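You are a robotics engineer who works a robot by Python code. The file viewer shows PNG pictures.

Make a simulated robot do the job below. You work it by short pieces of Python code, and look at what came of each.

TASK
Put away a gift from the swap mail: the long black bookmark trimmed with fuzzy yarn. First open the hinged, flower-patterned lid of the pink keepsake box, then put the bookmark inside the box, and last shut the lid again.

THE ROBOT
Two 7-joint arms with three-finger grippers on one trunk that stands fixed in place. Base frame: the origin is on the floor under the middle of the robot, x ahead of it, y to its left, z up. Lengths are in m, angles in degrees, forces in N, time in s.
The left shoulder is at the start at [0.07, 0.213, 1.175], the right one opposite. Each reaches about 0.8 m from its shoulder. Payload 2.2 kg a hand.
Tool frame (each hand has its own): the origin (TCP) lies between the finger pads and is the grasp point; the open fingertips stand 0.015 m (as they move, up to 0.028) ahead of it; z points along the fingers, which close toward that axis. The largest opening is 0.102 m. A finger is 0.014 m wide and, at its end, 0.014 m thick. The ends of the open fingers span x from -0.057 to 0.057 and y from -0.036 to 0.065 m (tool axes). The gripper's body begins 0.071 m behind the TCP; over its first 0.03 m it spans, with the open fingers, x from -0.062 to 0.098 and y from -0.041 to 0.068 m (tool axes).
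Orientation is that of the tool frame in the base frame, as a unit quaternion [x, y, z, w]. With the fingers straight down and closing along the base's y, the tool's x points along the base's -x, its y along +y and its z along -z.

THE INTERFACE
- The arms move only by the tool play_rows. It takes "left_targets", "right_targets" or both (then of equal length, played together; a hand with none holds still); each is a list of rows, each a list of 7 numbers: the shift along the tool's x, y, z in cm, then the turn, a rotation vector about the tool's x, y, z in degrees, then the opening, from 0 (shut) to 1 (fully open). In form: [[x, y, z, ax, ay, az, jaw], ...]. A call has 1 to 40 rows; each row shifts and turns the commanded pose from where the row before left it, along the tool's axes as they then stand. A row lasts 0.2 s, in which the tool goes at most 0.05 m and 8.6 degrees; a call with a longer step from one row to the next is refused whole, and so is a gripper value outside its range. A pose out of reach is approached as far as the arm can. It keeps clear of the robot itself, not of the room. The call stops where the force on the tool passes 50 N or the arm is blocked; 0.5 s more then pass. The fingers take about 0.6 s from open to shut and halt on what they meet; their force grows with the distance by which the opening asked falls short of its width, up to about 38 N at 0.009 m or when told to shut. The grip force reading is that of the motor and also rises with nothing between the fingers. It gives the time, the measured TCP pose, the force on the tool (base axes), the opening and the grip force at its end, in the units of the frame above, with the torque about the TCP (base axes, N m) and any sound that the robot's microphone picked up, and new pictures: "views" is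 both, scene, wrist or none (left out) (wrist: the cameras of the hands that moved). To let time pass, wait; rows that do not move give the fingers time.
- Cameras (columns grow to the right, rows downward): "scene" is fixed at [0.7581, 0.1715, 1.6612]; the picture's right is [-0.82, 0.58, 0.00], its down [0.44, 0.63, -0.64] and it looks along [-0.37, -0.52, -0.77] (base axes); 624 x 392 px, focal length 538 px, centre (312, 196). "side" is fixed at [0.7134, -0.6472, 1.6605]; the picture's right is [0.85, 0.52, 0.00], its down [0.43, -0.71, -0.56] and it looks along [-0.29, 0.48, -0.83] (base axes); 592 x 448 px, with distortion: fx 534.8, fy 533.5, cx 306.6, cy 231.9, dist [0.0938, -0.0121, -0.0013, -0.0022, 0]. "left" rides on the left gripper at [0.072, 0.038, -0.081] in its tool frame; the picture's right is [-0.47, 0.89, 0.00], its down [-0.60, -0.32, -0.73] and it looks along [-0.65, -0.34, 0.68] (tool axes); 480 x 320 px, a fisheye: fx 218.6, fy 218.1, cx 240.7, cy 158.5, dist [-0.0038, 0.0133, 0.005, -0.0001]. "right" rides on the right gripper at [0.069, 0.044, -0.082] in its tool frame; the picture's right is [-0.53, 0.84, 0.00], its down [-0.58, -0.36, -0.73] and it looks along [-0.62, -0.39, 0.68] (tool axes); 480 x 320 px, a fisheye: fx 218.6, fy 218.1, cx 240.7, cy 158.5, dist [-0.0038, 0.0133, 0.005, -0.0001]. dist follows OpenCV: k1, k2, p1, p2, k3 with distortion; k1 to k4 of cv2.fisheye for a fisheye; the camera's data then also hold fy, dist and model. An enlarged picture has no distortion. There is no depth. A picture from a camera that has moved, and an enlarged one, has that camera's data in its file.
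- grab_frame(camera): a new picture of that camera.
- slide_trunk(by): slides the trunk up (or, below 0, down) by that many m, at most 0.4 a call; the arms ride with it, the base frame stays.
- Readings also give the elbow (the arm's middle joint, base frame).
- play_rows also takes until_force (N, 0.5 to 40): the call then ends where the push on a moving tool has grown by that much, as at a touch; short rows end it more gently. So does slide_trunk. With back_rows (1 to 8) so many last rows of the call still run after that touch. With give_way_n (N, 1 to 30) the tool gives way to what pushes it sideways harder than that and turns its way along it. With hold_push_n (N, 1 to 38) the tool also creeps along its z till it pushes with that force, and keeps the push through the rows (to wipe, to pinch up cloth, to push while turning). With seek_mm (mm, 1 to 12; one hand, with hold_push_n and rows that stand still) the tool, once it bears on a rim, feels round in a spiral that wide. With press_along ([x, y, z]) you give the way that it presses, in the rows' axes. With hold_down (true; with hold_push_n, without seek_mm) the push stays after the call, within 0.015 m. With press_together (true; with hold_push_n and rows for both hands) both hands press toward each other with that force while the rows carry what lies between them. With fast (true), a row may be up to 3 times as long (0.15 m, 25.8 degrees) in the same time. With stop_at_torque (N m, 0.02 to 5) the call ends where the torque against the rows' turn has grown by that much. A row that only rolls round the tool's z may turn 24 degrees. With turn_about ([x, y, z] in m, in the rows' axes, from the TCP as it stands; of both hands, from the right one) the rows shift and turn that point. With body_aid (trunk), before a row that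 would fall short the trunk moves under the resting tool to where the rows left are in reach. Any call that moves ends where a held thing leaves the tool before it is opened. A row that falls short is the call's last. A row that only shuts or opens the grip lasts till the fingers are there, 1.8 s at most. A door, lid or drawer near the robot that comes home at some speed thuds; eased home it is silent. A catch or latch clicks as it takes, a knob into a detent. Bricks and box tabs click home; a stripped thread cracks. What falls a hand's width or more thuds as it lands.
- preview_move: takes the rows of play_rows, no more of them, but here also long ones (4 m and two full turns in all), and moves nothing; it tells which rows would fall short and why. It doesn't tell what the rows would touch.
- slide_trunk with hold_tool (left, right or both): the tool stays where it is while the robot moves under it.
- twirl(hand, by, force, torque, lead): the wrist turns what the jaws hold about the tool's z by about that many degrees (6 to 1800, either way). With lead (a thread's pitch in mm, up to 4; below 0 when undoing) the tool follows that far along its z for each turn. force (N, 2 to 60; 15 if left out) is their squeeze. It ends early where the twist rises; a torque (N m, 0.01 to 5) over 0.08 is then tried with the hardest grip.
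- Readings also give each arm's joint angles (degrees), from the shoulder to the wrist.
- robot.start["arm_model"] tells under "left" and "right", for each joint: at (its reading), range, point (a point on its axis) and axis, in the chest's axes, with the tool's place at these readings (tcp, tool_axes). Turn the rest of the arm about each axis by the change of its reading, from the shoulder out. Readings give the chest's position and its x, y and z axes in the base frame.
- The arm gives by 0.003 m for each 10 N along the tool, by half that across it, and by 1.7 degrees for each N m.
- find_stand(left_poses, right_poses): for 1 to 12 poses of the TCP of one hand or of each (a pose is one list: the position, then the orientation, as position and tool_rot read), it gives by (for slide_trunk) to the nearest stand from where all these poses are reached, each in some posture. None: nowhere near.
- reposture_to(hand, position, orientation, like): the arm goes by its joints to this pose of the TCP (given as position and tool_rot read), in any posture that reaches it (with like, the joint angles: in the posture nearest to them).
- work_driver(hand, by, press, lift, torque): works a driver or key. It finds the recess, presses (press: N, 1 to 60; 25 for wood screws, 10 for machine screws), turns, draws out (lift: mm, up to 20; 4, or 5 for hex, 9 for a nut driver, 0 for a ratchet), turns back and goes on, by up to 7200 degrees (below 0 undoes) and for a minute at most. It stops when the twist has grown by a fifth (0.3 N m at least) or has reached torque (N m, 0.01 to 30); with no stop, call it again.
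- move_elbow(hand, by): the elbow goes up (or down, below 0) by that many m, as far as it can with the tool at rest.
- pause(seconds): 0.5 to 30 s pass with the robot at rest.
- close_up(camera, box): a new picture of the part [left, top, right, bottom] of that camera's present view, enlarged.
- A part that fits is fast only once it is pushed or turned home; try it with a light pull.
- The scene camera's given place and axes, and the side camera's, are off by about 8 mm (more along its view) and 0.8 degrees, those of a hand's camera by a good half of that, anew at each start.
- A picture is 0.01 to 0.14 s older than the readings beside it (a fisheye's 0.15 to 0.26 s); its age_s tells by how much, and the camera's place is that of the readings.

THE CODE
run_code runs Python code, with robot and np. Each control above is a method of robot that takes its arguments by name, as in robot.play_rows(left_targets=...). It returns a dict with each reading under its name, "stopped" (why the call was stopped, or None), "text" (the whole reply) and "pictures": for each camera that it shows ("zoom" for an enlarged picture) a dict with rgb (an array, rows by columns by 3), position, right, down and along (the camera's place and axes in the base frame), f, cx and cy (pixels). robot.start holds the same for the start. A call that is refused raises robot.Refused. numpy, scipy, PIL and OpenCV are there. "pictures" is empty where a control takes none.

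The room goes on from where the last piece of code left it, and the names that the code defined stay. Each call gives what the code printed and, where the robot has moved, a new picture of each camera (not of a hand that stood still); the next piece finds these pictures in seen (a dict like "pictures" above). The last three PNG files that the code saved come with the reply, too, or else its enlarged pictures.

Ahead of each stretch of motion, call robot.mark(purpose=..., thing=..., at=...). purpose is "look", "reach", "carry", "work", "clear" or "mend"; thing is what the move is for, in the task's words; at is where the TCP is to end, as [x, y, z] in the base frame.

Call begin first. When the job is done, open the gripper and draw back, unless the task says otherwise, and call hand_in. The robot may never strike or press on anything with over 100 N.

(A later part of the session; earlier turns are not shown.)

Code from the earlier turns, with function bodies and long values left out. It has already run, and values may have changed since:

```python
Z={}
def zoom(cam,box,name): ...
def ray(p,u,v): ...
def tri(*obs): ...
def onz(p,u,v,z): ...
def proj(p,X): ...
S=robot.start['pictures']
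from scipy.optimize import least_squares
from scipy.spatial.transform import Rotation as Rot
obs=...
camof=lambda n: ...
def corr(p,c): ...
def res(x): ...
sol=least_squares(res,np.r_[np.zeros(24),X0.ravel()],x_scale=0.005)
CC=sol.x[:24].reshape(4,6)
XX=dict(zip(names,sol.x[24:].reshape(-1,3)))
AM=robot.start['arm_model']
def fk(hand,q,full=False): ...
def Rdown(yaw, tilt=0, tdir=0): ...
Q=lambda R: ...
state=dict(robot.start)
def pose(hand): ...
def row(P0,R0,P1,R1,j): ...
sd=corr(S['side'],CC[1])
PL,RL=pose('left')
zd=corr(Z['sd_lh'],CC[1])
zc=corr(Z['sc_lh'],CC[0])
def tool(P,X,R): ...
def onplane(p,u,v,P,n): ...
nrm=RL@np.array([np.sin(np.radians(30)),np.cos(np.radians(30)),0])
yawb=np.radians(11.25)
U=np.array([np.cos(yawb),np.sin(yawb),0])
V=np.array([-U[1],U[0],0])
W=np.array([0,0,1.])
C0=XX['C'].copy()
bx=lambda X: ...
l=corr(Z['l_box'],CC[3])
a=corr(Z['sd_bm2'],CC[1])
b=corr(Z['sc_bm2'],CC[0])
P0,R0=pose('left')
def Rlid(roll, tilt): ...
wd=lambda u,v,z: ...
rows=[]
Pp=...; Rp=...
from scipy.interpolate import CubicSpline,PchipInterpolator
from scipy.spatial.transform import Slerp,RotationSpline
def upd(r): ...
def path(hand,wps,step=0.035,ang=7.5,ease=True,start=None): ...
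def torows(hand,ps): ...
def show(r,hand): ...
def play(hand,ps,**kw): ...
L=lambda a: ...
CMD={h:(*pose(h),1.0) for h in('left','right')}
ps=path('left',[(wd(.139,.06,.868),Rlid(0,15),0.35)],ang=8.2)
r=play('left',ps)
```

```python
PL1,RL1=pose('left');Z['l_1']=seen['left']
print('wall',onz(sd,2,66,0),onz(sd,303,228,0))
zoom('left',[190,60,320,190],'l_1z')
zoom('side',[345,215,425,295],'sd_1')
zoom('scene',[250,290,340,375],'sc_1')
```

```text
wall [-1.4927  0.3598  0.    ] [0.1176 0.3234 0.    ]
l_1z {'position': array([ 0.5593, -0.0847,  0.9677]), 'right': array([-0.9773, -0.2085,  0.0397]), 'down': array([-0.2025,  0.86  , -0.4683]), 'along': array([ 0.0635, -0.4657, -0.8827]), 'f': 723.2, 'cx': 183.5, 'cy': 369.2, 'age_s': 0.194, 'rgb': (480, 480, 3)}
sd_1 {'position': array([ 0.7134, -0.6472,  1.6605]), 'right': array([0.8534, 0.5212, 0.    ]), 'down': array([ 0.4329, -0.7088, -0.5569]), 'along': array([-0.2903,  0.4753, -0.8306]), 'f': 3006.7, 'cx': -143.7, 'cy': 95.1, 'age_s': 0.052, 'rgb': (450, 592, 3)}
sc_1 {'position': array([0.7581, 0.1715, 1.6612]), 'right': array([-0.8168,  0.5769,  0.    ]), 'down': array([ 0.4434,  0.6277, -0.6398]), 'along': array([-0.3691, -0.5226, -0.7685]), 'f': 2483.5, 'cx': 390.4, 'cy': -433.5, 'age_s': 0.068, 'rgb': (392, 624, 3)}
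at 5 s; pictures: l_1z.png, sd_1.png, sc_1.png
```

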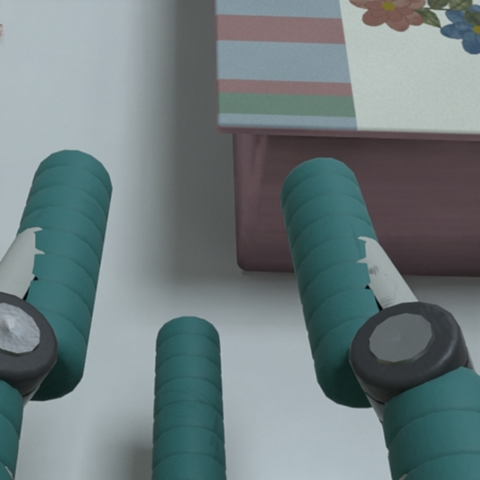

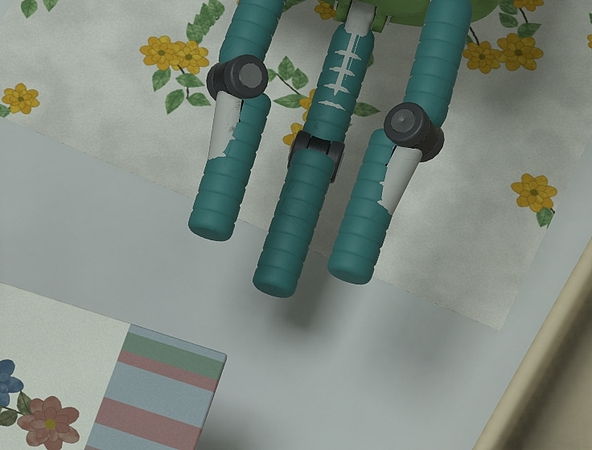

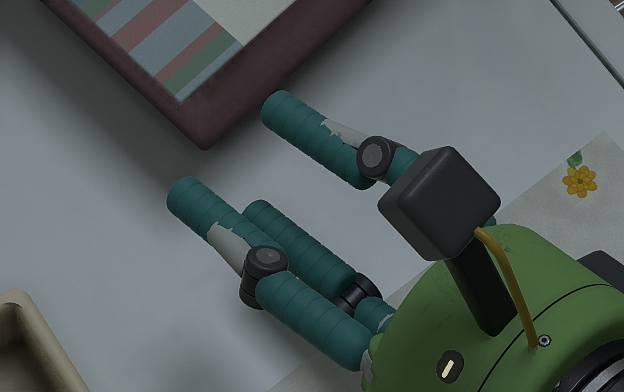

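```python
zoom('left',[135,25,210,100],'l_1bm')
zoom('left',[345,75,415,145],'l_1h')
```

```text
l_1bm {'position': array([ 0.5593, -0.0847,  0.9677]), 'right': array([-0.9773, -0.2085,  0.0397]), 'down': array([-0.2025,  0.86  , -0.4683]), 'along': array([ 0.0635, -0.4657, -0.8827]), 'f': 969.1, 'cx': 605.5, 'cy': 748.1, 'age_s': 0.194, 'rgb': (480, 480, 3)}
l_1h {'position': array([ 0.5593, -0.0847,  0.9677]), 'right': array([-0.9773, -0.2085,  0.0397]), 'down': array([-0.2025,  0.86  , -0.4683]), 'along': array([ 0.0635, -0.4657, -0.8827]), 'f': 843.9, 'cx': -436.9, 'cy': 488.2, 'age_s': 0.194, 'rgb': (480, 480, 3)}
at 5 s; pictures: l_1bm.png, l_1h.png
```

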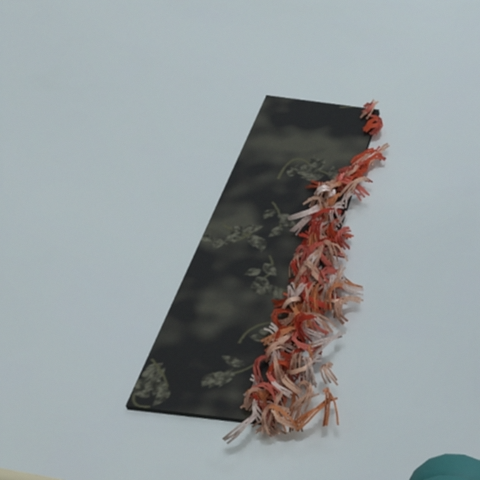

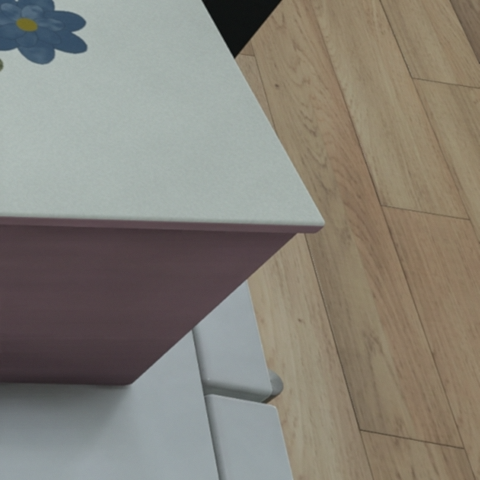

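```python
obs['D']+=[('l_1z',217,126),('sd_1',227,355),('sc_1',179,102)]
obs['C']+=[('l_1h',324,223)]
obs['Cb']+=[('l_1h',135,386)]
obs['bm1']+=[('l_1bm',267,96)];obs['bm2']+=[('l_1bm',126,405)]
obs['Db']=[('l_1z',236,271),('sc_c',198,359),('sc_1',205,153),('l_D',297,198)]
obs['Ds']=[('l_1z',357,129),('sd_1',131,323),('sc_1',243,46),('l_D',195,256),('sd_D',256,158)]
PR0=np.array(robot.start['right_position']);RR0=Rot.from_quat(robot.start['right_tool_rot']).as_matrix()
tips=[ # pic,u,v,P,R,angle,r,zidx
('sd_1',210,230,PL1,RL1,90,.0244,1),('sd_1',273,287,PL1,RL1,210,.0244,1),('sd_1',350,274,PL1,RL1,-30,.0244,1),
('sc_1',274,102,PL1,RL1,90,.0244,1),('sc_1',179,188,PL1,RL1,-30,.0244,1),('sc_1',254,211,PL1,RL1,210,.0244,1),
('l_1z',317,180,PL1,RL1,90,.0244,1),('l_1z',76,173,PL1,RL1,-30,.0244,1),('l_1z',188,333,PL1,RL1,210,.0244,1),
('sd_lh',421,395,PL,RL,210,.057,0),('sd_lh',395,191,PL,RL,90,.057,0),('sd_lh',137,283,PL,RL,-30,.057,0),
('sc_lh',169,265,PL,RL,210,.057,0),('sc_lh',396,355,PL,RL,90,.057,0),
('sc_rh',180,265,PR0,RR0,210,.0567,0),('sc_rh',427,340,PR0,RR0,90,.0567,0),('sc_rh',387,177,PR0,RR0,-30,.0567,0),
('sd_rh',398,398,PR0,RR0,210,.0567,0),('sd_rh',436,205,PR0,RR0,90,.0567,0),('sd_rh',197,293,PR0,RR0,-30,.0567,0)]
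tipP=lambda P,R,a,r,z:P+R@np.array([r*np.cos(np.radians(a)),r*np.sin(np.radians(a)),z])
def BA():
    global CC,XX,ZT,sol
    names=list(obs)
    X0=np.array([tri(*[(Z[n],u,v) for n,u,v in obs[k]])[0] for k in names])
    def res(x):
        C=x[:24].reshape(4,6);zt=[.015,x[24]];X=x[25:].reshape(-1,3);r=[]
        for k,P in zip(names,X):
            for n,u,v in obs[k]: r+=list((proj(corr(Z[n],C[camof(n)]),P)[0]-[u,v])/(2.5 if n[0] in 'lr' else 1.5))
        for n,u,v,P,R,a,rr,zi in tips: r+=list((proj(corr(Z[n],C[camof(n)]),tipP(P,R,a,rr,zt[zi]))[0]-[u,v])/3)
        for i,s in enumerate([1,1,.55,.55]): r+=list(C[i,:3]/(0.006*s))+list(C[i,3:]/np.radians(0.6*s))
        r+=list((X[[1,2,3,9],2]-X[0,2])/0.0003)+list((X[5:7,2]-X[4,2])/0.0003)
        r+=[(X[4,2]-.0015-X[7,2])/0.001,(X[4,2]-.0015-X[8,2])/0.001]
        return np.array(r)
    sol=least_squares(res,np.r_[np.zeros(24),.027,X0.ravel()],x_scale=0.005)
    CC=sol.x[:24].reshape(4,6);ZT=sol.x[24];XX=dict(zip(names,sol.x[25:].reshape(-1,3)))
    print(sol.cost,len(sol.fun),CC,ZT)
    for k in XX:print(k,XX[k],bx(XX[k]))
BA();print(np.round(sol.fun,1))
zoom('side',[180,130,340,250],'sd_wall')
```

```text
75.56680836365734 166 [[ 0.0001 -0.0007 -0.0138  0.0111  0.0096  0.003 ]
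 [-0.0052  0.0027 -0.006   0.0108 -0.0011 -0.0005]
 [-0.0039 -0.0022 -0.0007 -0.0023  0.0077 -0.005 ]
 [ 0.0048  0.0068  0.0002 -0.0148  0.0111 -0.0122]] 0.026587125819963354
A [ 0.6134 -0.3981  0.8578] [ 0.1326 -0.2006  0.8578]
B [ 0.4771 -0.4249  0.8578] [-0.0063 -0.2004  0.8578]
C [ 0.439  -0.2268  0.858 ] [-0.005   0.0014  0.858 ]
D [ 0.5746 -0.1996  0.8577] [0.1333 0.0016 0.8577]
bm1 [ 0.7185 -0.3654  0.8006] [ 0.2421 -0.1891  0.8006]
bm2 [ 0.7039 -0.2343  0.8003] [ 0.2533 -0.0577  0.8003]
bm3 [ 0.6848 -0.3662  0.8006] [ 0.2089 -0.1833  0.8006]
Cb [ 0.4396 -0.2286  0.8012] [-0.0048 -0.0005  0.8012]
Db [ 0.5649 -0.2037  0.8005] [ 0.1229 -0.0005  0.8005]
Ds [ 0.5449 -0.2052  0.8578] [0.1031 0.0019 0.8578]
[-0.3 -0.5 -0.4 -0.  -0.8  0.5  0.4 -0.3 -0.5 -0.1 -0.1  0.2  0.1 -0.
  0.2  0.   0.1 -0.4 -0.   0.4  0.3  0.1 -1.3  0.2 -0.9 -0.4 -0.1  1.7
 -0.4  0.2  0.2  0.3 -0.9 -0.2  0.3  1.4  0.9 -2.1 -0.1 -0.   0.4  0.5
  0.4 -0.7 -1.  -0.1 -0.4 -0.3  0.2 -0.2 -2.5  0.2  1.  -1.5 -1.7 -0.2
  0.1 -0.  -3.6 -0.4  0.6 -0.4  0.4  0.4 -0.1 -0.5  0.9  0.   0.4 -2.
  0.1 -0.5 -0.4 -0.3 -2.2  1.9 -0.1  0.7 -0.4  0.1 -0.6  0.4 -1.  -0.9
  0.5 -0.6  0.7  0.6 -0.4  1.1 -2.5 -1.6  0.9 -0.3  0.7  1.  -0.   0.
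 -1.2 -0.  -0.8  2.5  1.   1.5 -1.2  1.1  0.2  0.4  0.6  0.1 -0.1 -1.1
 -0.4 -1.6 -0.8 -0.2  0.8 -0.7  1.2 -0.8 -0.5 -1.2  1.  -0.1 -0.7 -1.
 -0.6  0.6 -0.  -0.3 -0.7  1.3  0.6  0.4  0.  -0.1 -2.3  1.1  0.9  0.3
 -0.9  0.4 -1.   1.  -0.1 -0.1 -1.2 -0.7 -0.2 -0.4  1.3 -0.9  1.5  2.1
  0.1 -2.6  1.9 -2.1 -0.   0.6 -0.4  0.  -1.   0.1 -2.1 -1.4]
sd_wall {'position': array([ 0.7134, -0.6472,  1.6605]), 'right': array([0.8534, 0.5212, 0.    ]), 'down': array([ 0.4329, -0.7088, -0.5569]), 'along': array([-0.2903,  0.4753, -0.8306]), 'f': 1990.1, 'cx': 467.8, 'cy': 380.6, 'age_s': 0.052, 'rgb': (450, 592, 3)}
at 5 s; pictures: sd_wall.png
```

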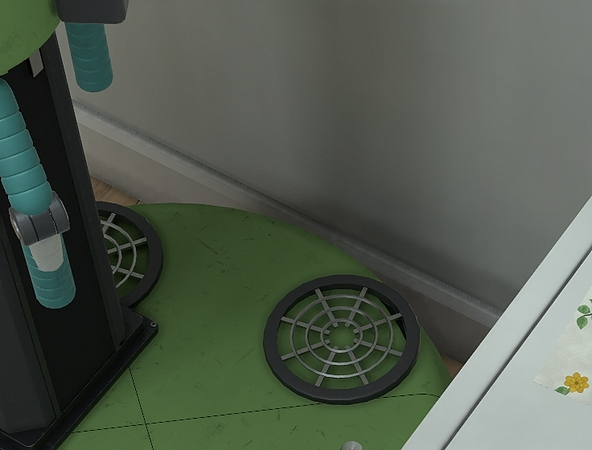

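```python
w=corr(Z['sd_wall'],CC[1]);sd=corr(S['side'],CC[1])
for p in[(92,176),(140,200),(460,362)]:print(onz(w,*p,0))
print(onz(sd,2,62,0))
C0=XX['C'].copy();d=XX['D']-XX['C'];e=XX['D']-XX['A'];f_=XX['C']-XX['B']
print(np.degrees(np.arctan2(d[1],d[0])),np.degrees(np.arctan2(e[1],e[0])),np.degrees(np.arctan2(f_[1],f_[0])))
yawb=np.radians(11.1);U=np.array([np.cos(yawb),np.sin(yawb),0]);V=np.array([-U[1],U[0],0])
for k in XX:print(k,bx(XX[k]))
def chest(): return np.array(state['chest position'])
def ik(hand,P,R,q0,it=60):
    q=np.array(q0,float);rg=np.array(AM[hand]['range']);P=P-chest()
    for _ in range(it):
        p,T=fk(hand,q);e=np.r_[P-p,0.3*Rot.from_matrix(R@T.T).as_rotvec()]
        if np.linalg.norm(e)<1e-4:break
        J=np.zeros((6,7))
        for i in range(7):
            qq=q.copy();qq[i]+=.01;p2,T2=fk(hand,qq);J[:,i]=np.r_[p2-p,0.3*Rot.from_matrix(T2@T.T).as_rotvec()]/np.radians(.01)
        dq=np.degrees(J.T@np.linalg.solve(J@J.T+1e-4*np.eye(6),e));dq*=min(1,8/np.abs(dq).max())
        q=np.clip(q+dq,rg[:,0],rg[:,1])
    return q,np.linalg.norm(e),fk(hand,q,True)[2]+chest()
HU,HZ=0.001,0.8555
def lidpose(a,rad=0.136,off=0.0115,v=0.0015,tilt=15,roll=None):
    t=np.radians(a)
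    return wd(HU+rad*np.cos(t)-off*np.sin(t),v,HZ+rad*np.sin(t)+off*np.cos(t)),Rlid(a if roll is None else roll,tilt)
q=state['left_joint angles']
for a in range(0,121,10):
    P,R=lidpose(a,0.136 if a<10 else .115);q,e,pts=ik('left',P,R,q);print(a,np.round(q),round(e,4),pts[3],pts[5])
```

```text
[-0.3566  0.3416  0.    ]
[-0.2924  0.3419  0.    ]
[0.1102 0.3414 0.    ]
[-1.5329  0.3998  0.    ]
11.322785682774468 101.07466169624956 100.87961474684367
A [ 0.1382 -0.2017  0.8578]
B [-0.0008 -0.2018  0.8578]
C [0.    0.    0.858]
D [0.1383 0.0005 0.8577]
bm1 [ 0.2476 -0.1898  0.8006]
bm2 [ 0.2585 -0.0584  0.8003]
bm3 [ 0.2143 -0.1841  0.8006]
Cb [ 0.0002 -0.0019  0.8012]
Db [ 0.1279 -0.0016  0.8005]
Ds [0.108  0.0008 0.8578]
0 [ 59.   1. -73.  52. -50.  31. -50.] 0.0 [0.3334 0.1919 0.975 ] [0.5334 0.0035 0.9223]
10 [ 61.   6. -78.  65. -55.  24. -48.] 0.0 [0.3377 0.2163 0.9815] [ 0.5092 -0.0013  0.942 ]
20 [ 63.   8. -80.  70. -59.  21. -50.] 0.0 [0.3429 0.2252 0.9923] [ 0.5022 -0.0027  0.9609]
30 [ 66.   9. -83.  75. -64.  19. -52.] 0.0 [0.3481 0.2338 1.0051] [ 0.4921 -0.0047  0.9782]
40 [ 70.  11. -86.  80. -69.  15. -52.] 0.0 [0.3537 0.2414 1.0211] [ 0.4792 -0.0072  0.9935]
50 [ 75.  12. -92.  85. -75.  10. -51.] 0.0 [0.3604 0.247  1.0444] [ 0.4639 -0.0102  1.0062]
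60 [  88.   11. -108.   90.  -80.   -3.  -42.] 0.0001 [0.3708 0.2413 1.1033] [ 0.4468 -0.0135  1.0161]
70 [ 100.    6. -121.   94.  -66.  -16.  -53.] 0.0001 [0.3705 0.22   1.1597] [ 0.428  -0.0172  1.0227]
80 [ 106.    2. -127.   98.  -59.  -23.  -64.] 0.0 [0.3651 0.2013 1.1902] [ 0.4085 -0.0211  1.026 ]
90 [ 111.   -2. -132.  102.  -53.  -30.  -75.] 0.0 [0.3576 0.1811 1.2125] [ 0.3887 -0.0249  1.0257]
100 [ 115.   -6. -135.  105.  -48.  -36.  -84.] 0.0 [0.349  0.1593 1.2282] [ 0.3693 -0.0288  1.022 ]
110 [ 117.  -11. -138.  108.  -45.  -42.  -94.] 0.0001 [0.3396 0.1362 1.2379] [ 0.3508 -0.0323  1.0148]
120 [ 119.  -16. -140.  110.  -42.  -48. -103.] 0.0 [0.3299 0.1123 1.242 ] [ 0.3338 -0.0357  1.0046]
at 5 s; pictures: none, as the robot has not moved
```

```python
HU,HZ=0.001,0.8562
q=state['left_joint angles']
for a in range(0,121,15):
    P,R=lidpose(a,0.137 if a<10 else .115,tilt=15+15*min(1,a/90)**2);q,e,pts=ik('left',P,R,q);print(a,np.round(q),round(e,4),pts[3],pts[5])
Pe=wd(.1372,.002,.8672)
robot.mark(purpose='reach',thing='flower-patterned lid of the pink keepsake box',at=L(Pe))
ps=[(wd(.1400,.044,.8675),Rlid(0,15),.35),(wd(.1375,.026,.8672),Rlid(0,15),.35),(wd(.1372,.011,.8672),Rlid(0,15),.35),(Pe,Rlid(0,15),.35)]
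print(bx(CMD['left'][0]),robot.preview_move(left_targets=torows('left',ps))['text'])
r=play('left',ps)
zoom('left',[190,60,320,190],'l_2z')
zoom('scene',[235,275,325,345],'sc_2')
```

```text
0 [ 59.   1. -73.  52. -50.  31. -50.] 0.0 [0.3337 0.1913 0.9756] [0.5344 0.0036 0.923 ]
15 [ 63.   7. -80.  67. -58.  22. -48.] 0.0 [0.3416 0.2212 0.9894] [ 0.5062 -0.0023  0.9538]
30 [ 69.   9. -85.  75. -64.  18. -49.] 0.0001 [0.3524 0.234  1.0159] [ 0.4925 -0.0063  0.9849]
45 [ 78.  11. -94.  83. -73.  12. -45.] 0.0 [0.3644 0.2417 1.0582] [ 0.4726 -0.0126  1.0143]
60 [  98.    7. -116.   90.  -82.   -3.  -29.] 0.0001 [0.3712 0.223  1.1531] [ 0.4483 -0.0212  1.0404]
75 [ 115.   -2. -131.   96.  -65.  -15.  -43.] 0.0 [0.3505 0.1784 1.232 ] [ 0.4209 -0.0323  1.0619]
90 [ 125.  -10. -137.  100.  -58.  -19.  -52.] 0.0 [0.3212 0.139  1.2754] [ 0.3929 -0.0459  1.0779]
105 [ 133.  -19. -141.  105.  -51.  -30.  -64.] 0.0 [0.2896 0.0966 1.2965] [ 0.364  -0.0515  1.071 ]
120 [ 134.  -23. -141.  109.  -43.  -34.  -85.] 0.0001 [0.2798 0.078  1.2951] [ 0.3379 -0.0566  1.0568]
[0.1438 0.059  0.868 ] every row is in reach
t 6.8 stopped: None
  position [0.5729, -0.1971, 0.8668]
  tool_rot [0.724, -0.328, 0.354, 0.493]
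  contact_force [0.5, -0.3, -0.2]
  ft_torque [0.01, -0.02, -0.04]
  finger_gap 0.0348
  finger_force 0.1
  joint angles [59.1, 1.6, -73.7, 52.5, -50.7, 30.3, -48.9]
  elbow [0.3359, 0.1923, 0.9762]
  chest [-0.0001, -0.0005, 1.1231]  box coords [0.1371 0.0033 0.8668]
  cmd-meas [ 0.0004 -0.0013  0.0004] [-0.2744 -0.0025 -0.1942]
l_2z {'position': array([ 0.565 , -0.1404,  0.967 ]), 'right': array([-0.9775, -0.2077,  0.0369]), 'down': array([-0.2007,  0.8622, -0.4651]), 'along': array([ 0.0648, -0.4621, -0.8845]), 'f': 723.2, 'cx': 183.5, 'cy': 369.2, 'age_s': 0.223, 'rgb': (480, 480, 3)}
sc_2 {'position': array([0.7581, 0.1715, 1.6612]), 'right': array([-0.8168,  0.5769,  0.    ]), 'down': array([ 0.4434,  0.6277, -0.6398]), 'along': array([-0.3691, -0.5226, -0.7685]), 'f': 3015.6, 'cx': 491.2, 'cy': -442.4, 'age_s': 0.098, 'rgb': (392, 624, 3)}
at 7 s; pictures: scene, left, side, l_2z.png, sc_2.png
```

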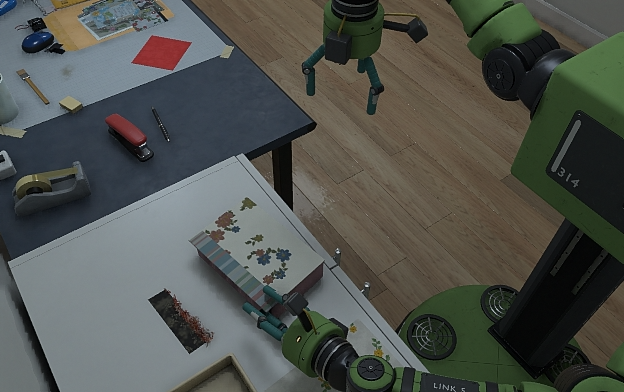

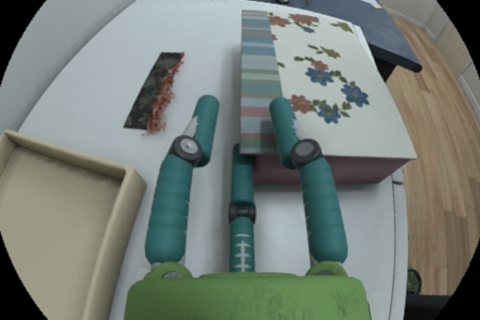

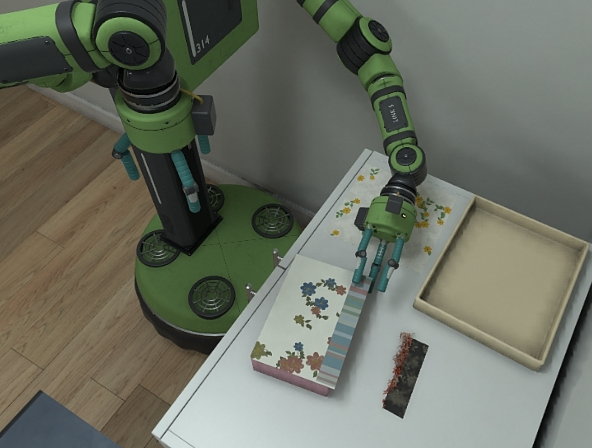

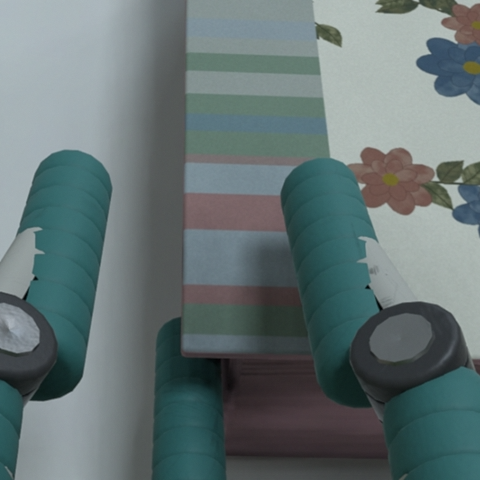

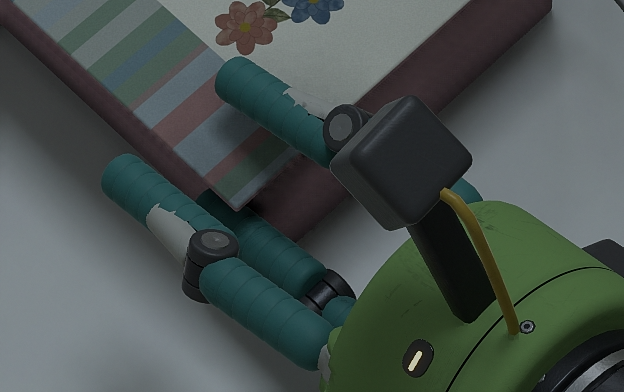

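```python
def lidpose(a,rad=None,off=0.0105,v=None,yaw=None,tilt=None):
    t=np.radians(a)
    if rad is None: rad=np.interp(a,[0,13,40],[.1362,.1355,.114])
    if v is None: v=np.interp(a,[0,13,40],[.002,.001,-.003])
    if tilt is None: tilt=np.interp(a,[0,20,70],[15,15,24])
    if yaw is None: yaw=np.interp(a,[0,10,50],[0,0,-8])
    R=Rot.from_euler('z',yaw,degrees=True).as_matrix()@Rlid(a,tilt)
    # keep the cage square to the lid
    n=-np.sin(t)*U+np.cos(t)*W;z=R[:,2];up=n-(n@z)*z;up/=np.linalg.norm(up)
    R=np.stack([up,np.cross(z,up),z],1)@Rot.from_euler('z',-30,degrees=True).as_matrix()
    return wd(HU+rad*np.cos(t)-off*np.sin(t),v,HZ+rad*np.sin(t)+off*np.cos(t)),R
q=state['left_joint angles']
for a in range(0,121,10):
    P,R=lidpose(a);q,e,pts=ik('left',P,R,q);t=np.radians(a);n=-np.sin(t)*U+np.cos(t)*W;H=wd(HU,0,HZ)
    print(a,np.round(q),pts[3],[np.round([(tipP(P,R,an,.0244,s)-H)@n for s in(0,.027)],4) for an in(210,90,-30)],[round(bx(tipP(P,R,an,.0244,.027))[1],3) for an in(210,90,-30)])
robot.mark(purpose='work',thing='flower-patterned lid of the pink keepsake box',at=L(lidpose(100)[0]))
ps=[(*lidpose(a),.35) for a in(2.5,6.5,11.5,17,23,29,35,40)]
print(robot.preview_move(left_targets=torows('left',ps))['text'])
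r=play('left',ps)
zoom('side',[230,230,400,410],'sd_3')
zoom('scene',[175,165,345,345],'sc_3')
```

```text
0 [ 59.   1. -73.  52. -50.  31. -50.] [0.3331 0.1921 0.9745] [array([-0.0131, -0.0201]), array([0.0223, 0.0153]), array([0.0223, 0.0153])] [np.float64(-0.018), np.float64(-0.027), np.float64(-0.027)]
10 [ 61.   4. -75.  58. -54.  29. -52.] [0.3387 0.2036 0.9837] [array([-0.0131, -0.02  ]), array([0.0223, 0.0154]), array([0.0223, 0.0154])] [np.float64(-0.019), np.float64(-0.027), np.float64(-0.029)]
20 [ 63.   5. -75.  63. -57.  29. -57.] [0.3427 0.2118 0.9914] [array([-0.0132, -0.0195]), array([0.0224, 0.0161]), array([0.0224, 0.0161])] [np.float64(-0.02), np.float64(-0.026), np.float64(-0.032)]
30 [ 66.   7. -78.  68. -61.  28. -59.] [0.3488 0.2196 1.0049] [array([-0.0133, -0.0192]), array([0.0224, 0.0166]), array([0.0224, 0.0166])] [np.float64(-0.022), np.float64(-0.026), np.float64(-0.034)]
40 [ 68.   8. -80.  73. -65.  28. -62.] [0.3533 0.2246 1.0167] [array([-0.0135, -0.0184]), array([0.0225, 0.0176]), array([0.0225, 0.0176])] [np.float64(-0.024), np.float64(-0.025), np.float64(-0.037)]
50 [ 71.   8. -81.  76. -68.  29. -65.] [0.3575 0.2272 1.0288] [array([-0.0137, -0.0171]), array([0.0226, 0.0193]), array([0.0226, 0.0193])] [np.float64(-0.025), np.float64(-0.022), np.float64(-0.037)]
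60 [ 75.   9. -84.  81. -73.  27. -65.] [0.3621 0.2323 1.0455] [array([-0.0138, -0.0159]), array([0.0227, 0.0206]), array([0.0227, 0.0206])] [np.float64(-0.026), np.float64(-0.02), np.float64(-0.037)]
70 [ 78.  10. -88.  86. -79.  25. -64.] [0.366  0.2348 1.063 ] [array([-0.0139, -0.0144]), array([0.0227, 0.0222]), array([0.0227, 0.0222])] [np.float64(-0.027), np.float64(-0.019), np.float64(-0.037)]
80 [ 81.  10. -91.  91. -85.  22. -63.] [0.3677 0.2371 1.0733] [array([-0.0139, -0.0124]), array([0.0227, 0.0242]), array([0.0227, 0.0242])] [np.float64(-0.029), np.float64(-0.018), np.float64(-0.036)]
90 [ 83.  10. -94.  95. -93.  19. -61.] [0.3693 0.2372 1.0838] [array([-0.0137, -0.0103]), array([0.0226, 0.026 ]), array([0.0226, 0.026 ])] [np.float64(-0.03), np.float64(-0.017), np.float64(-0.035)]
100 [  84.   10.  -96.   99. -105.   18.  -57.] [0.3699 0.2355 1.0873] [array([-0.0134, -0.0081]), array([0.0225, 0.0278]), array([0.0225, 0.0278])] [np.float64(-0.032), np.float64(-0.017), np.float64(-0.033)]
110 [  82.    9.  -96.  102. -117.   19.  -56.] [0.3689 0.2335 1.0791] [array([-0.0131, -0.0061]), array([0.0223, 0.0293]), array([0.0223, 0.0293])] [np.float64(-0.033), np.float64(-0.017), np.float64(-0.032)]
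120 [  80.    9.  -97.  104. -126.   21.  -58.] [0.3673 0.2306 1.0682] [array([-0.0127, -0.0042]), array([0.0221, 0.0305]), array([0.0221, 0.0305])] [np.float64(-0.035), np.float64(-0.017), np.float64(-0.03)]
every row is in reach
t 8.9 stopped: None
  position [0.5189, -0.2141, 0.9358]
  tool_rot [-0.546, 0.601, -0.465, -0.352]
  contact_force [-0.5, 0.8, -0.2]
  ft_torque [-0.02, -0.04, -0.01]
  finger_gap 0.0348
  finger_force 0.5
  joint angles [69.1, 7.7, -81.5, 73.0, -63.4, 27.1, -62.2]
  elbow [0.3503, 0.2275, 1.0205]
  chest [0.0, -0.0001, 1.1248]  box coords [ 0.0808 -0.0029  0.9358]
  cmd-meas [0.0008 0.0001 0.0017] [-0.0313  0.0746 -0.0034]
sd_3 {'position': array([ 0.7134, -0.6472,  1.6605]), 'right': array([0.8534, 0.5212, 0.    ]), 'down': array([ 0.4329, -0.7088, -0.5569]), 'along': array([-0.2903,  0.4753, -0.8306]), 'f': 1346.6, 'cx': 274.6, 'cy': 4.6, 'age_s': 0.109, 'rgb': (450, 592, 3)}
sc_3 {'position': array([0.7581, 0.1715, 1.6612]), 'right': array([-0.8168,  0.5769,  0.    ]), 'down': array([ 0.4434,  0.6277, -0.6398]), 'along': array([-0.3691, -0.5226, -0.7685]), 'f': 1172.7, 'cx': 425.2, 'cy': 67.5, 'age_s': 0.058, 'rgb': (392, 624, 3)}
at 9 s; pictures: scene, left, side, sd_3.png, sc_3.png
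```

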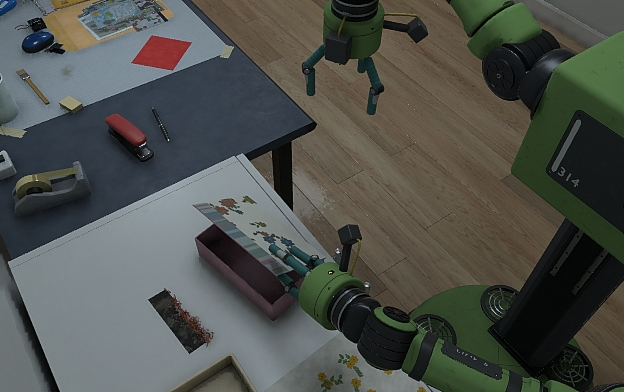

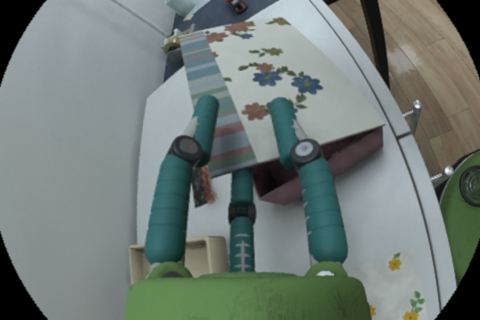

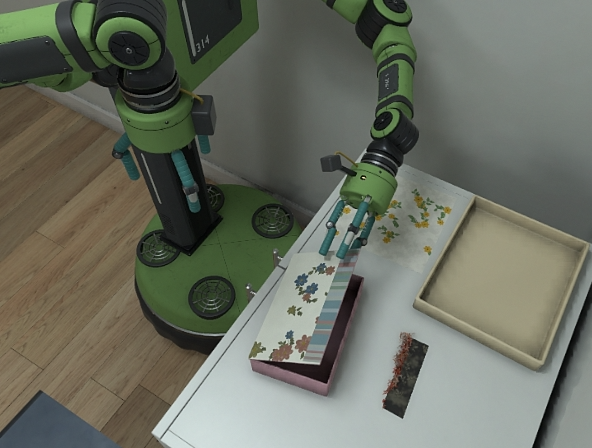

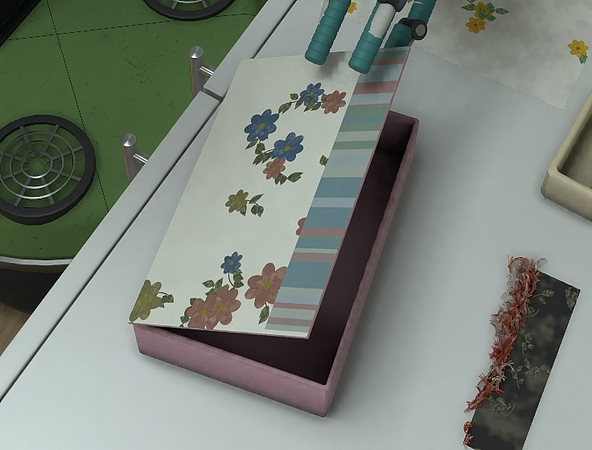

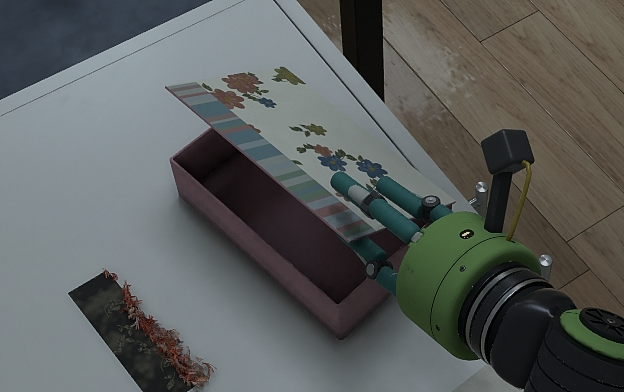

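```python
def T2(a,ua,b,ub): return tri((corr(Z[a],CC[camof(a)]),*ua),(corr(Z[b],CC[camof(b)]),*ub))
X,e=T2('sd_3',(308,338),'sc_3',(165,86));b=bx(X);print(b,e,np.hypot(b[0]-HU,b[2]-HZ),np.degrees(np.arctan2(b[2]-HZ,b[0]-HU)))
print('rim',bx(T2('sd_3',(329,389),'sc_3',(169,159))[0]),bx(T2('sd_3',(419,119),'sc_3',(337,308))[0]))
ps=[(*lidpose(a),.35) for a in(44,51,58,65,72,79,85,90,94,96)]
print(robot.preview_move(left_targets=torows('left',ps))['text'])
r=play('left',ps)
zoom('side',[210,200,400,410],'sd_4')
zoom('scene',[175,125,365,345],'sc_4')
zoom('left',[170,60,330,220],'l_4')
```

```text
[ 0.1128 -0.2025  0.9355] [0.0002, 0.0002] 0.13701357728180708 35.34431520132606
rim [ 0.1272 -0.1991  0.8554] [ 0.1242 -0.0019  0.8555]
every row is in reach
t 11.4 stopped: None
  position [0.4182, -0.2334, 0.9681]
  tool_rot [-0.226, 0.808, -0.532, -0.117]
  contact_force [0.2, -0.5, -1.2]
  ft_torque [-0.02, 0.06, 0.01]
  finger_gap 0.0348
  finger_force 0.0
  joint angles [85.0, 9.6, -97.6, 97.2, -101.0, 16.4, -56.7]
  elbow [0.3731, 0.234, 1.095]
  chest [0.0002, 0.0002, 1.1256]  box coords [-0.0217 -0.0025  0.9681]
  cmd-meas [ 0.0005 -0.0004  0.0004] [ 0.0015 -0.2825 -0.2488]
sd_4 {'position': array([ 0.7134, -0.6472,  1.6605]), 'right': array([0.8534, 0.5212, 0.    ]), 'down': array([ 0.4329, -0.7088, -0.5569]), 'along': array([-0.2903,  0.4753, -0.8306]), 'f': 1152.8, 'cx': 299.1, 'cy': 68.8, 'age_s': 0.069, 'rgb': (450, 592, 3)}
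sc_4 {'position': array([0.7581, 0.1715, 1.6612]), 'right': array([-0.8168,  0.5769,  0.    ]), 'down': array([ 0.4434,  0.6277, -0.6398]), 'along': array([-0.3691, -0.5226, -0.7685]), 'f': 959.5, 'cx': 386.8, 'cy': 126.5, 'age_s': 0.085, 'rgb': (392, 624, 3)}
l_4 {'position': array([ 0.3334, -0.1646,  1.0019]), 'right': array([-0.0262,  0.4077, -0.9128]), 'down': array([0.6432, 0.7058, 0.2968]), 'along': array([ 0.7652, -0.5794, -0.2807]), 'f': 579.3, 'cx': 209.1, 'cy': 300.4, 'age_s': 0.21, 'rgb': (480, 480, 3)}
at 11 s; pictures: scene, left, side, sd_4.png, sc_4.png, l_4.png
```

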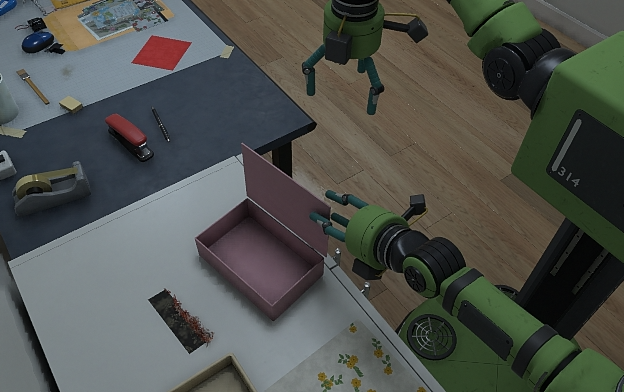

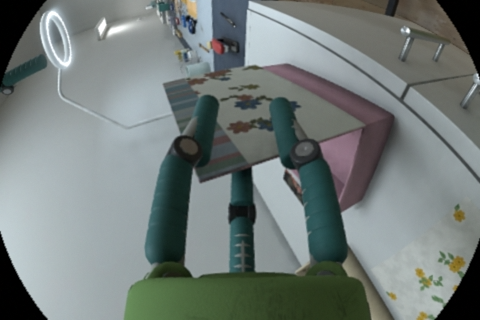

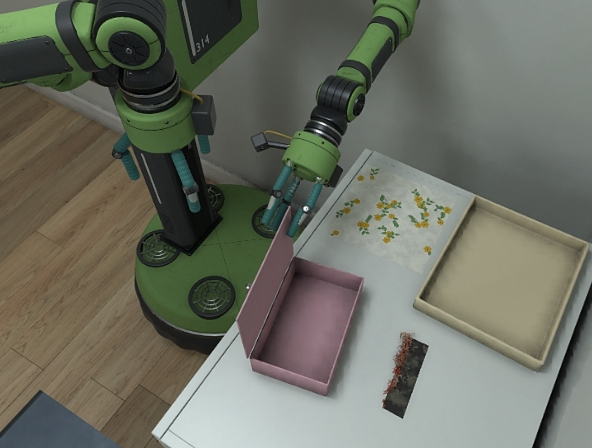

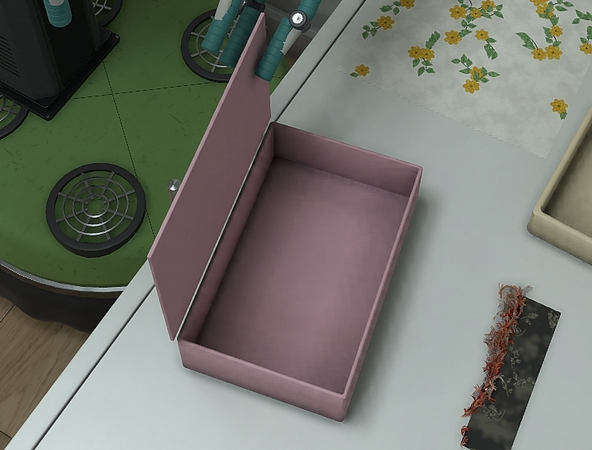

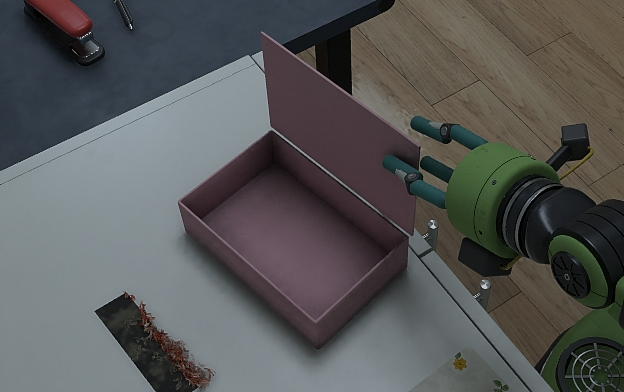

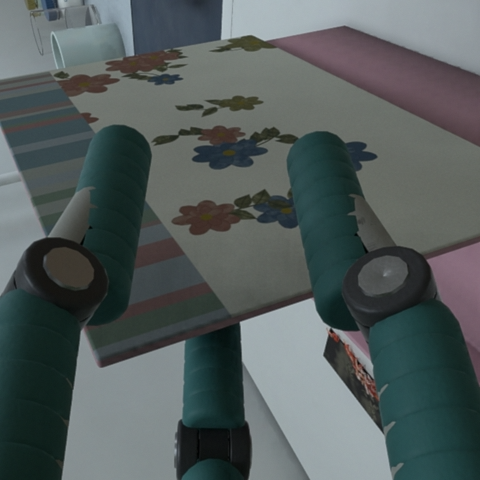

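```python
X,e=T2('sd_4',(148,258),'sc_4',(262,32));b=bx(X);print(b,e,np.degrees(np.arctan2(b[2]-HZ,b[0]-HU)))
TZ=0.7995
bl=XX['bm2']-XX['bm1'];bl[2]=0;bl/=np.linalg.norm(bl);bw=np.array([bl[1],-bl[0],0]);bmid=(XX['bm1']+XX['bm2'])/2;byaw=np.degrees(np.arctan2(bw[1],bw[0]));print(bmid,bw,byaw)
lidtop=np.array([wd(-.011,v,.993) for v in np.linspace(0,-.202,21)])
def segd(a,b,X):
    t=np.clip((X-a)@(b-a)/((b-a)@(b-a)),0,1);return np.linalg.norm(X-a-t[:,None]*(b-a),axis=1).min()
def nearpose(c,yaw,tilt,r,zt=0.0235,k=0):
    # c: point under the middle between the two near fingertips (their lowest point)
    R=Rdown(yaw+k,tilt,yaw);d=np.array([np.cos(np.radians(yaw)),np.sin(np.radians(yaw)),0]);z=R[:,2]
    e=d*np.cos(np.radians(tilt))+W*np.sin(np.radians(tilt))
    return c+0.002*W+e*(r/2+0.005)-z*(zt-0.002),R
rng=np.random.default_rng(0)
for k in(0,-120):
  P,R=nearpose(bmid-bw*0.012,byaw,25,0.045,k=k);print(k,P)
  sols=[]
  for i in range(40):
    q0=[rng.uniform(60,120),rng.uniform(0,30),rng.uniform(-140,140),40,rng.uniform(-150,150),rng.uniform(-90,90),rng.uniform(-150,150)]
    q,e,pts=ik('right',P,R,q0,100)
    if e<1e-3:sols.append((pts[3][2],np.round(q),pts[3],segd(pts[3],pts[5],lidtop)))
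  for s in sorted(sols,key=lambda s:-s[0])[:14]:print(s[1:],)
```

```text
[-0.0067 -0.2046  0.9952] [0.0003, 0.0003] 93.17896352636963
[ 0.7112 -0.2999  0.8005] [0.9938 0.1109 0.    ] 6.3649210083665775
0 [ 0.715  -0.2994  0.8336]
(array([  94.,    1.,  147.,   33., -128.,  -44.,   54.]), array([ 0.3723, -0.2344,  1.1203]), np.float64(0.0975383043361193))
(array([  94.,    1.,  147.,   33.,   52.,   44., -126.]), array([ 0.3724, -0.2343,  1.1202]), np.float64(0.09751896449325846))
(array([  94.,    1.,  147.,   33.,   52.,   44., -126.]), array([ 0.3724, -0.2343,  1.1202]), np.float64(0.097518790885418))
(array([  94.,   19., -147.,   33.,  -34.,   41.,  -98.]), array([ 0.3615, -0.2959,  1.1196]), np.float64(0.09245450051453606))
(array([  91.,   -2.,  134.,   33., -113.,  -48.,   51.]), array([ 0.3726, -0.2242,  1.112 ]), np.float64(0.09327930045025935))
(array([  89.,   -4.,  124.,   33., -103.,  -51.,   50.]), array([ 0.3724, -0.2181,  1.1045]), np.float64(0.08891865806629659))
(array([  88.,   -4.,  121.,   33.,   81.,   52., -130.]), array([ 0.3722, -0.216 ,  1.1014]), np.float64(0.08709317437827649))
(array([  88.,   24., -118.,   33.,  114.,  -47.,   90.]), array([ 0.3551, -0.3127,  1.1   ]), np.float64(0.0799547197896547))
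(array([  86.,   25., -113.,   34.,  -71.,   49.,  -89.]), array([ 0.354 , -0.3148,  1.0956]), np.float64(0.07720835799885338))
(array([  84.,   25., -106.,   34.,  -78.,   51.,  -89.]), array([ 0.3526, -0.3167,  1.0897]), np.float64(0.07350240121492516))
(array([ 82.,  26., -99.,  34., -85.,  53., -88.]), array([ 0.3513, -0.318 ,  1.0835]), np.float64(0.06967224300127323))
(array([ 81.,  26., -95.,  33.,  92., -54.,  92.]), array([ 0.3506, -0.3183,  1.08  ]), np.float64(0.06748025913288576))
(array([ 81.,  26., -94.,  33.,  91., -54.,  92.]), array([ 0.3505, -0.3182,  1.0794]), np.float64(0.06713139792412005))
(array([ 79.,  26., -86.,  34.,  84., -56.,  92.]), array([ 0.3492, -0.3184,  1.0721]), np.float64(0.06262078120643906))
-120 [ 0.715  -0.2994  0.8336]
(array([ 94.,   1., 147.,  33.,  52.,  44.,  -6.]), array([ 0.3724, -0.2343,  1.1202]), np.float64(0.09751907530916505))
(array([ 94.,   1., 147.,  33.,  52.,  44.,  -6.]), array([ 0.3724, -0.2343,  1.1202]), np.float64(0.09751905251579497))
(array([ 94.,   1., 147.,  33.,  52.,  44.,  -6.]), array([ 0.3724, -0.2343,  1.1202]), np.float64(0.09751883443294407))
(array([ 94.,   1., 147.,  33.,  52.,  44.,  -6.]), array([ 0.3724, -0.2343,  1.1202]), np.float64(0.09751846680757645))
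(array([  94.,   19., -147.,   33.,  -34.,   41.,   22.]), array([ 0.3616, -0.2959,  1.1196]), np.float64(0.09246090431758063))
(array([  94.,   19., -147.,   33.,  146.,  -41., -158.]), array([ 0.3616, -0.2959,  1.1195]), np.float64(0.0924429701302378))
(array([ 93.,  -0., 141.,  33.,  59.,  46.,  -7.]), array([ 0.3726, -0.2295,  1.1168]), np.float64(0.09580600291753086))
(array([ 90.,  -3., 127.,  33.,  75.,  50., -10.]), array([ 0.3725, -0.2193,  1.1062]), np.float64(0.08993643179149104))
(array([  86.,   25., -111.,   33.,  106.,  -49., -149.]), array([ 0.3536, -0.3154,  1.0938]), np.float64(0.07608142947420726))
(array([ 84.,  -6., 106.,  33.,  95.,  56., -10.]), array([ 0.3708, -0.2104,  1.0881]), np.float64(0.07844796560699117))
(array([  83.,   26., -100.,   34.,   97.,  -52., -148.]), array([ 0.3516, -0.3177,  1.0851]), np.float64(0.07069102986635886))
(array([ 83.,  -6., 100.,  33., -79., -58., 170.]), array([ 0.37  , -0.2089,  1.082 ]), np.float64(0.0743260339030978))
(array([ 79.,  26., -87.,  34., -94.,  56.,  32.]), array([ 0.3495, -0.3184,  1.0736]), np.float64(0.06355169072098567))
(array([ 78.,  -6.,  84.,  34., -64., -63., 172.]), array([ 0.3673, -0.2084,  1.0667]), np.float64(0.0633371345572279))
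at 11 s; pictures: none, as the robot has not moved
```

```python
q0=np.array(state['right_joint angles'])
for Pend,t in [([0.66,-0.30,1.0],20),([0.66,-0.30,1.08],20),([0.70,-0.30,0.90],25)]:
    q1,e,pts=ik('right',np.array(Pend),Rdown(byaw,t,byaw),[100,25,-122,50,-60,55,-92],100);print(Pend,np.round(q1),e)
    for s in np.linspace(0,1,11):
        p,T,pts=fk('right',q0+(q1-q0)*s,True);print('  ',round(s,1),p+chest(),T[:,2],pts[3]+chest(),pts[5]+chest())
```

```text
[0.66, -0.3, 1.0] [ 116.   34. -128.   60.  -64.   63.  -79.] 4.3403388095159416e-06
   0.0 [ 0.3247 -0.3358  1.1171] [ 0.0009 -0.0001 -1.    ] [ 0.0941 -0.4807  1.2656] [ 0.3245 -0.3358  1.3306]
   0.1 [ 0.343  -0.3652  1.0981] [ 0.0639  0.2075 -0.9762] [ 0.0779 -0.4998  1.2231] [ 0.3293 -0.4095  1.3065]
   0.2 [ 0.3669 -0.382   1.0686] [ 0.1226  0.3859 -0.9144] [ 0.0784 -0.5114  1.178 ] [ 0.3407 -0.4644  1.2638]
   0.3 [ 0.3977 -0.3817  1.0332] [ 0.1571  0.5236 -0.8374] [ 0.0954 -0.5148  1.1368] [ 0.3642 -0.4936  1.2119]
   0.4 [ 0.434  -0.3639  0.9976] [ 0.1604  0.6161 -0.7712] [ 0.1261 -0.5102  1.1053] [ 0.3997 -0.4954  1.1623]
   0.5 [ 0.4721 -0.3326  0.9667] [ 0.1388  0.6609 -0.7375] [ 0.166  -0.498   1.0878] [ 0.4425 -0.4737  1.1241]
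   0.6 [ 0.509  -0.2966  0.943 ] [ 0.1087  0.6545 -0.7482] [ 0.2096 -0.4792  1.0866] [ 0.4857 -0.4364  1.1027]
   0.7 [ 0.5439 -0.2672  0.9284] [ 0.0937  0.5912 -0.8011] [ 0.2509 -0.4551  1.1022] [ 0.5239 -0.3934  1.0994]
   0.8 [ 0.5796 -0.2547  0.9267] [ 0.1187  0.4656 -0.877 ] [ 0.2846 -0.427   1.1326] [ 0.5542 -0.3542  1.114 ]
   0.9 [ 0.6189 -0.2657  0.9464] [ 0.2013  0.2776 -0.9394] [ 0.3066 -0.3961  1.1746] [ 0.5759 -0.3251  1.147 ]
   1.0 [ 0.66 -0.3   1.  ] [ 0.3399  0.0379 -0.9397] [ 0.3141 -0.3635  1.224 ] [ 0.5874 -0.3081  1.2006]
[0.66, -0.3, 1.08] [ 121.   31. -125.   51.  -61.   73.  -83.] 5.4694152683792035e-06
   0.0 [ 0.3247 -0.3358  1.1171] [ 0.0009 -0.0001 -1.    ] [ 0.0941 -0.4807  1.2656] [ 0.3245 -0.3358  1.3306]
   0.1 [ 0.342  -0.3679  1.1024] [ 0.0644  0.215  -0.9745] [ 0.0774 -0.5004  1.2216] [ 0.3283 -0.4138  1.3104]
   0.2 [ 0.3653 -0.3869  1.0762] [ 0.1216  0.4017 -0.9077] [ 0.0789 -0.5119  1.1751] [ 0.3393 -0.4727  1.27  ]
   0.3 [ 0.3966 -0.3881  1.044 ] [ 0.1512  0.5465 -0.8237] [ 0.0983 -0.5146  1.1335] [ 0.3643 -0.5048  1.2199]
   0.4 [ 0.4344 -0.3707  1.0125] [ 0.1467  0.6433 -0.7514] [ 0.1321 -0.5088  1.103 ] [ 0.4031 -0.5081  1.1729]
   0.5 [ 0.4748 -0.3395  0.987 ] [ 0.1162  0.6894 -0.715 ] [ 0.175  -0.4949  1.0884] [ 0.45   -0.4867  1.1397]
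   0.6 [ 0.5141 -0.3033  0.9707] [ 0.0792  0.6813 -0.7277] [ 0.2205 -0.4739  1.0919] [ 0.4972 -0.4488  1.126 ]
   0.7 [ 0.5513 -0.2735  0.9655] [ 0.0624  0.6139 -0.7869] [ 0.262  -0.4472  1.1132] [ 0.5379 -0.4046  1.1334]
   0.8 [ 0.5881 -0.2605  0.9755] [ 0.0928  0.4822 -0.8711] [ 0.2937 -0.4162  1.1497] [ 0.5683 -0.3635  1.1615]
   0.9 [ 0.6259 -0.2698  1.0097] [ 0.187   0.2867 -0.9396] [ 0.3111 -0.3823  1.1972] [ 0.5859 -0.331   1.2103]
   1.0 [ 0.66 -0.3   1.08] [ 0.3399  0.0379 -0.9397] [ 0.3118 -0.3466  1.2504] [ 0.5874 -0.3081  1.2806]
[0.7, -0.3, 0.9] [ 101.   30. -127.   50.  -65.   48.  -82.] 1.3696809887355866e-05
   0.0 [ 0.3247 -0.3358  1.1171] [ 0.0009 -0.0001 -1.    ] [ 0.0941 -0.4807  1.2656] [ 0.3245 -0.3358  1.3306]
   0.1 [ 0.35   -0.3656  1.0933] [ 0.0708  0.2291 -0.9708] [ 0.0807 -0.5005  1.2209] [ 0.3349 -0.4146  1.3005]
   0.2 [ 0.3796 -0.3854  1.057 ] [ 0.1414  0.4142 -0.8991] [ 0.0826 -0.512   1.1736] [ 0.3494 -0.4738  1.249 ]
   0.3 [ 0.4141 -0.3888  1.0115] [ 0.1902  0.5475 -0.8149] [ 0.0994 -0.5146  1.1295] [ 0.3735 -0.5057  1.1854]
   0.4 [ 0.4522 -0.3736  0.9623] [ 0.2084  0.6309 -0.7473] [ 0.1292 -0.5085  1.0935] [ 0.4076 -0.5084  1.1218]
   0.5 [ 0.4906 -0.3435  0.9155] [ 0.1995  0.6678 -0.7171] [ 0.1682 -0.4942  1.0697] [ 0.448  -0.4861  1.0685]
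   0.6 [ 0.527  -0.3074  0.8755] [ 0.1775  0.6567 -0.733 ] [ 0.2118 -0.4729  1.0606] [ 0.4891 -0.4476  1.032 ]
   0.7 [ 0.562  -0.2773  0.8463] [ 0.1648  0.5908 -0.7898] [ 0.255  -0.4458  1.0668] [ 0.5268 -0.4035  1.0149]
   0.8 [ 0.5999 -0.2641  0.8335] [ 0.1886  0.4634 -0.8658] [ 0.2933 -0.4144  1.0873] [ 0.5596 -0.3631  1.0183]
   0.9 [ 0.6458 -0.2728  0.8468] [ 0.2719  0.2762 -0.9218] [ 0.3228 -0.3802  1.1198] [ 0.5877 -0.3318  1.0436]
   1.0 [ 0.7 -0.3  0.9] [ 0.42    0.0468 -0.9063] [ 0.3409 -0.3443  1.1612] [ 0.6103 -0.31    1.0935]
at 11 s; pictures: none, as the robot has not moved
```

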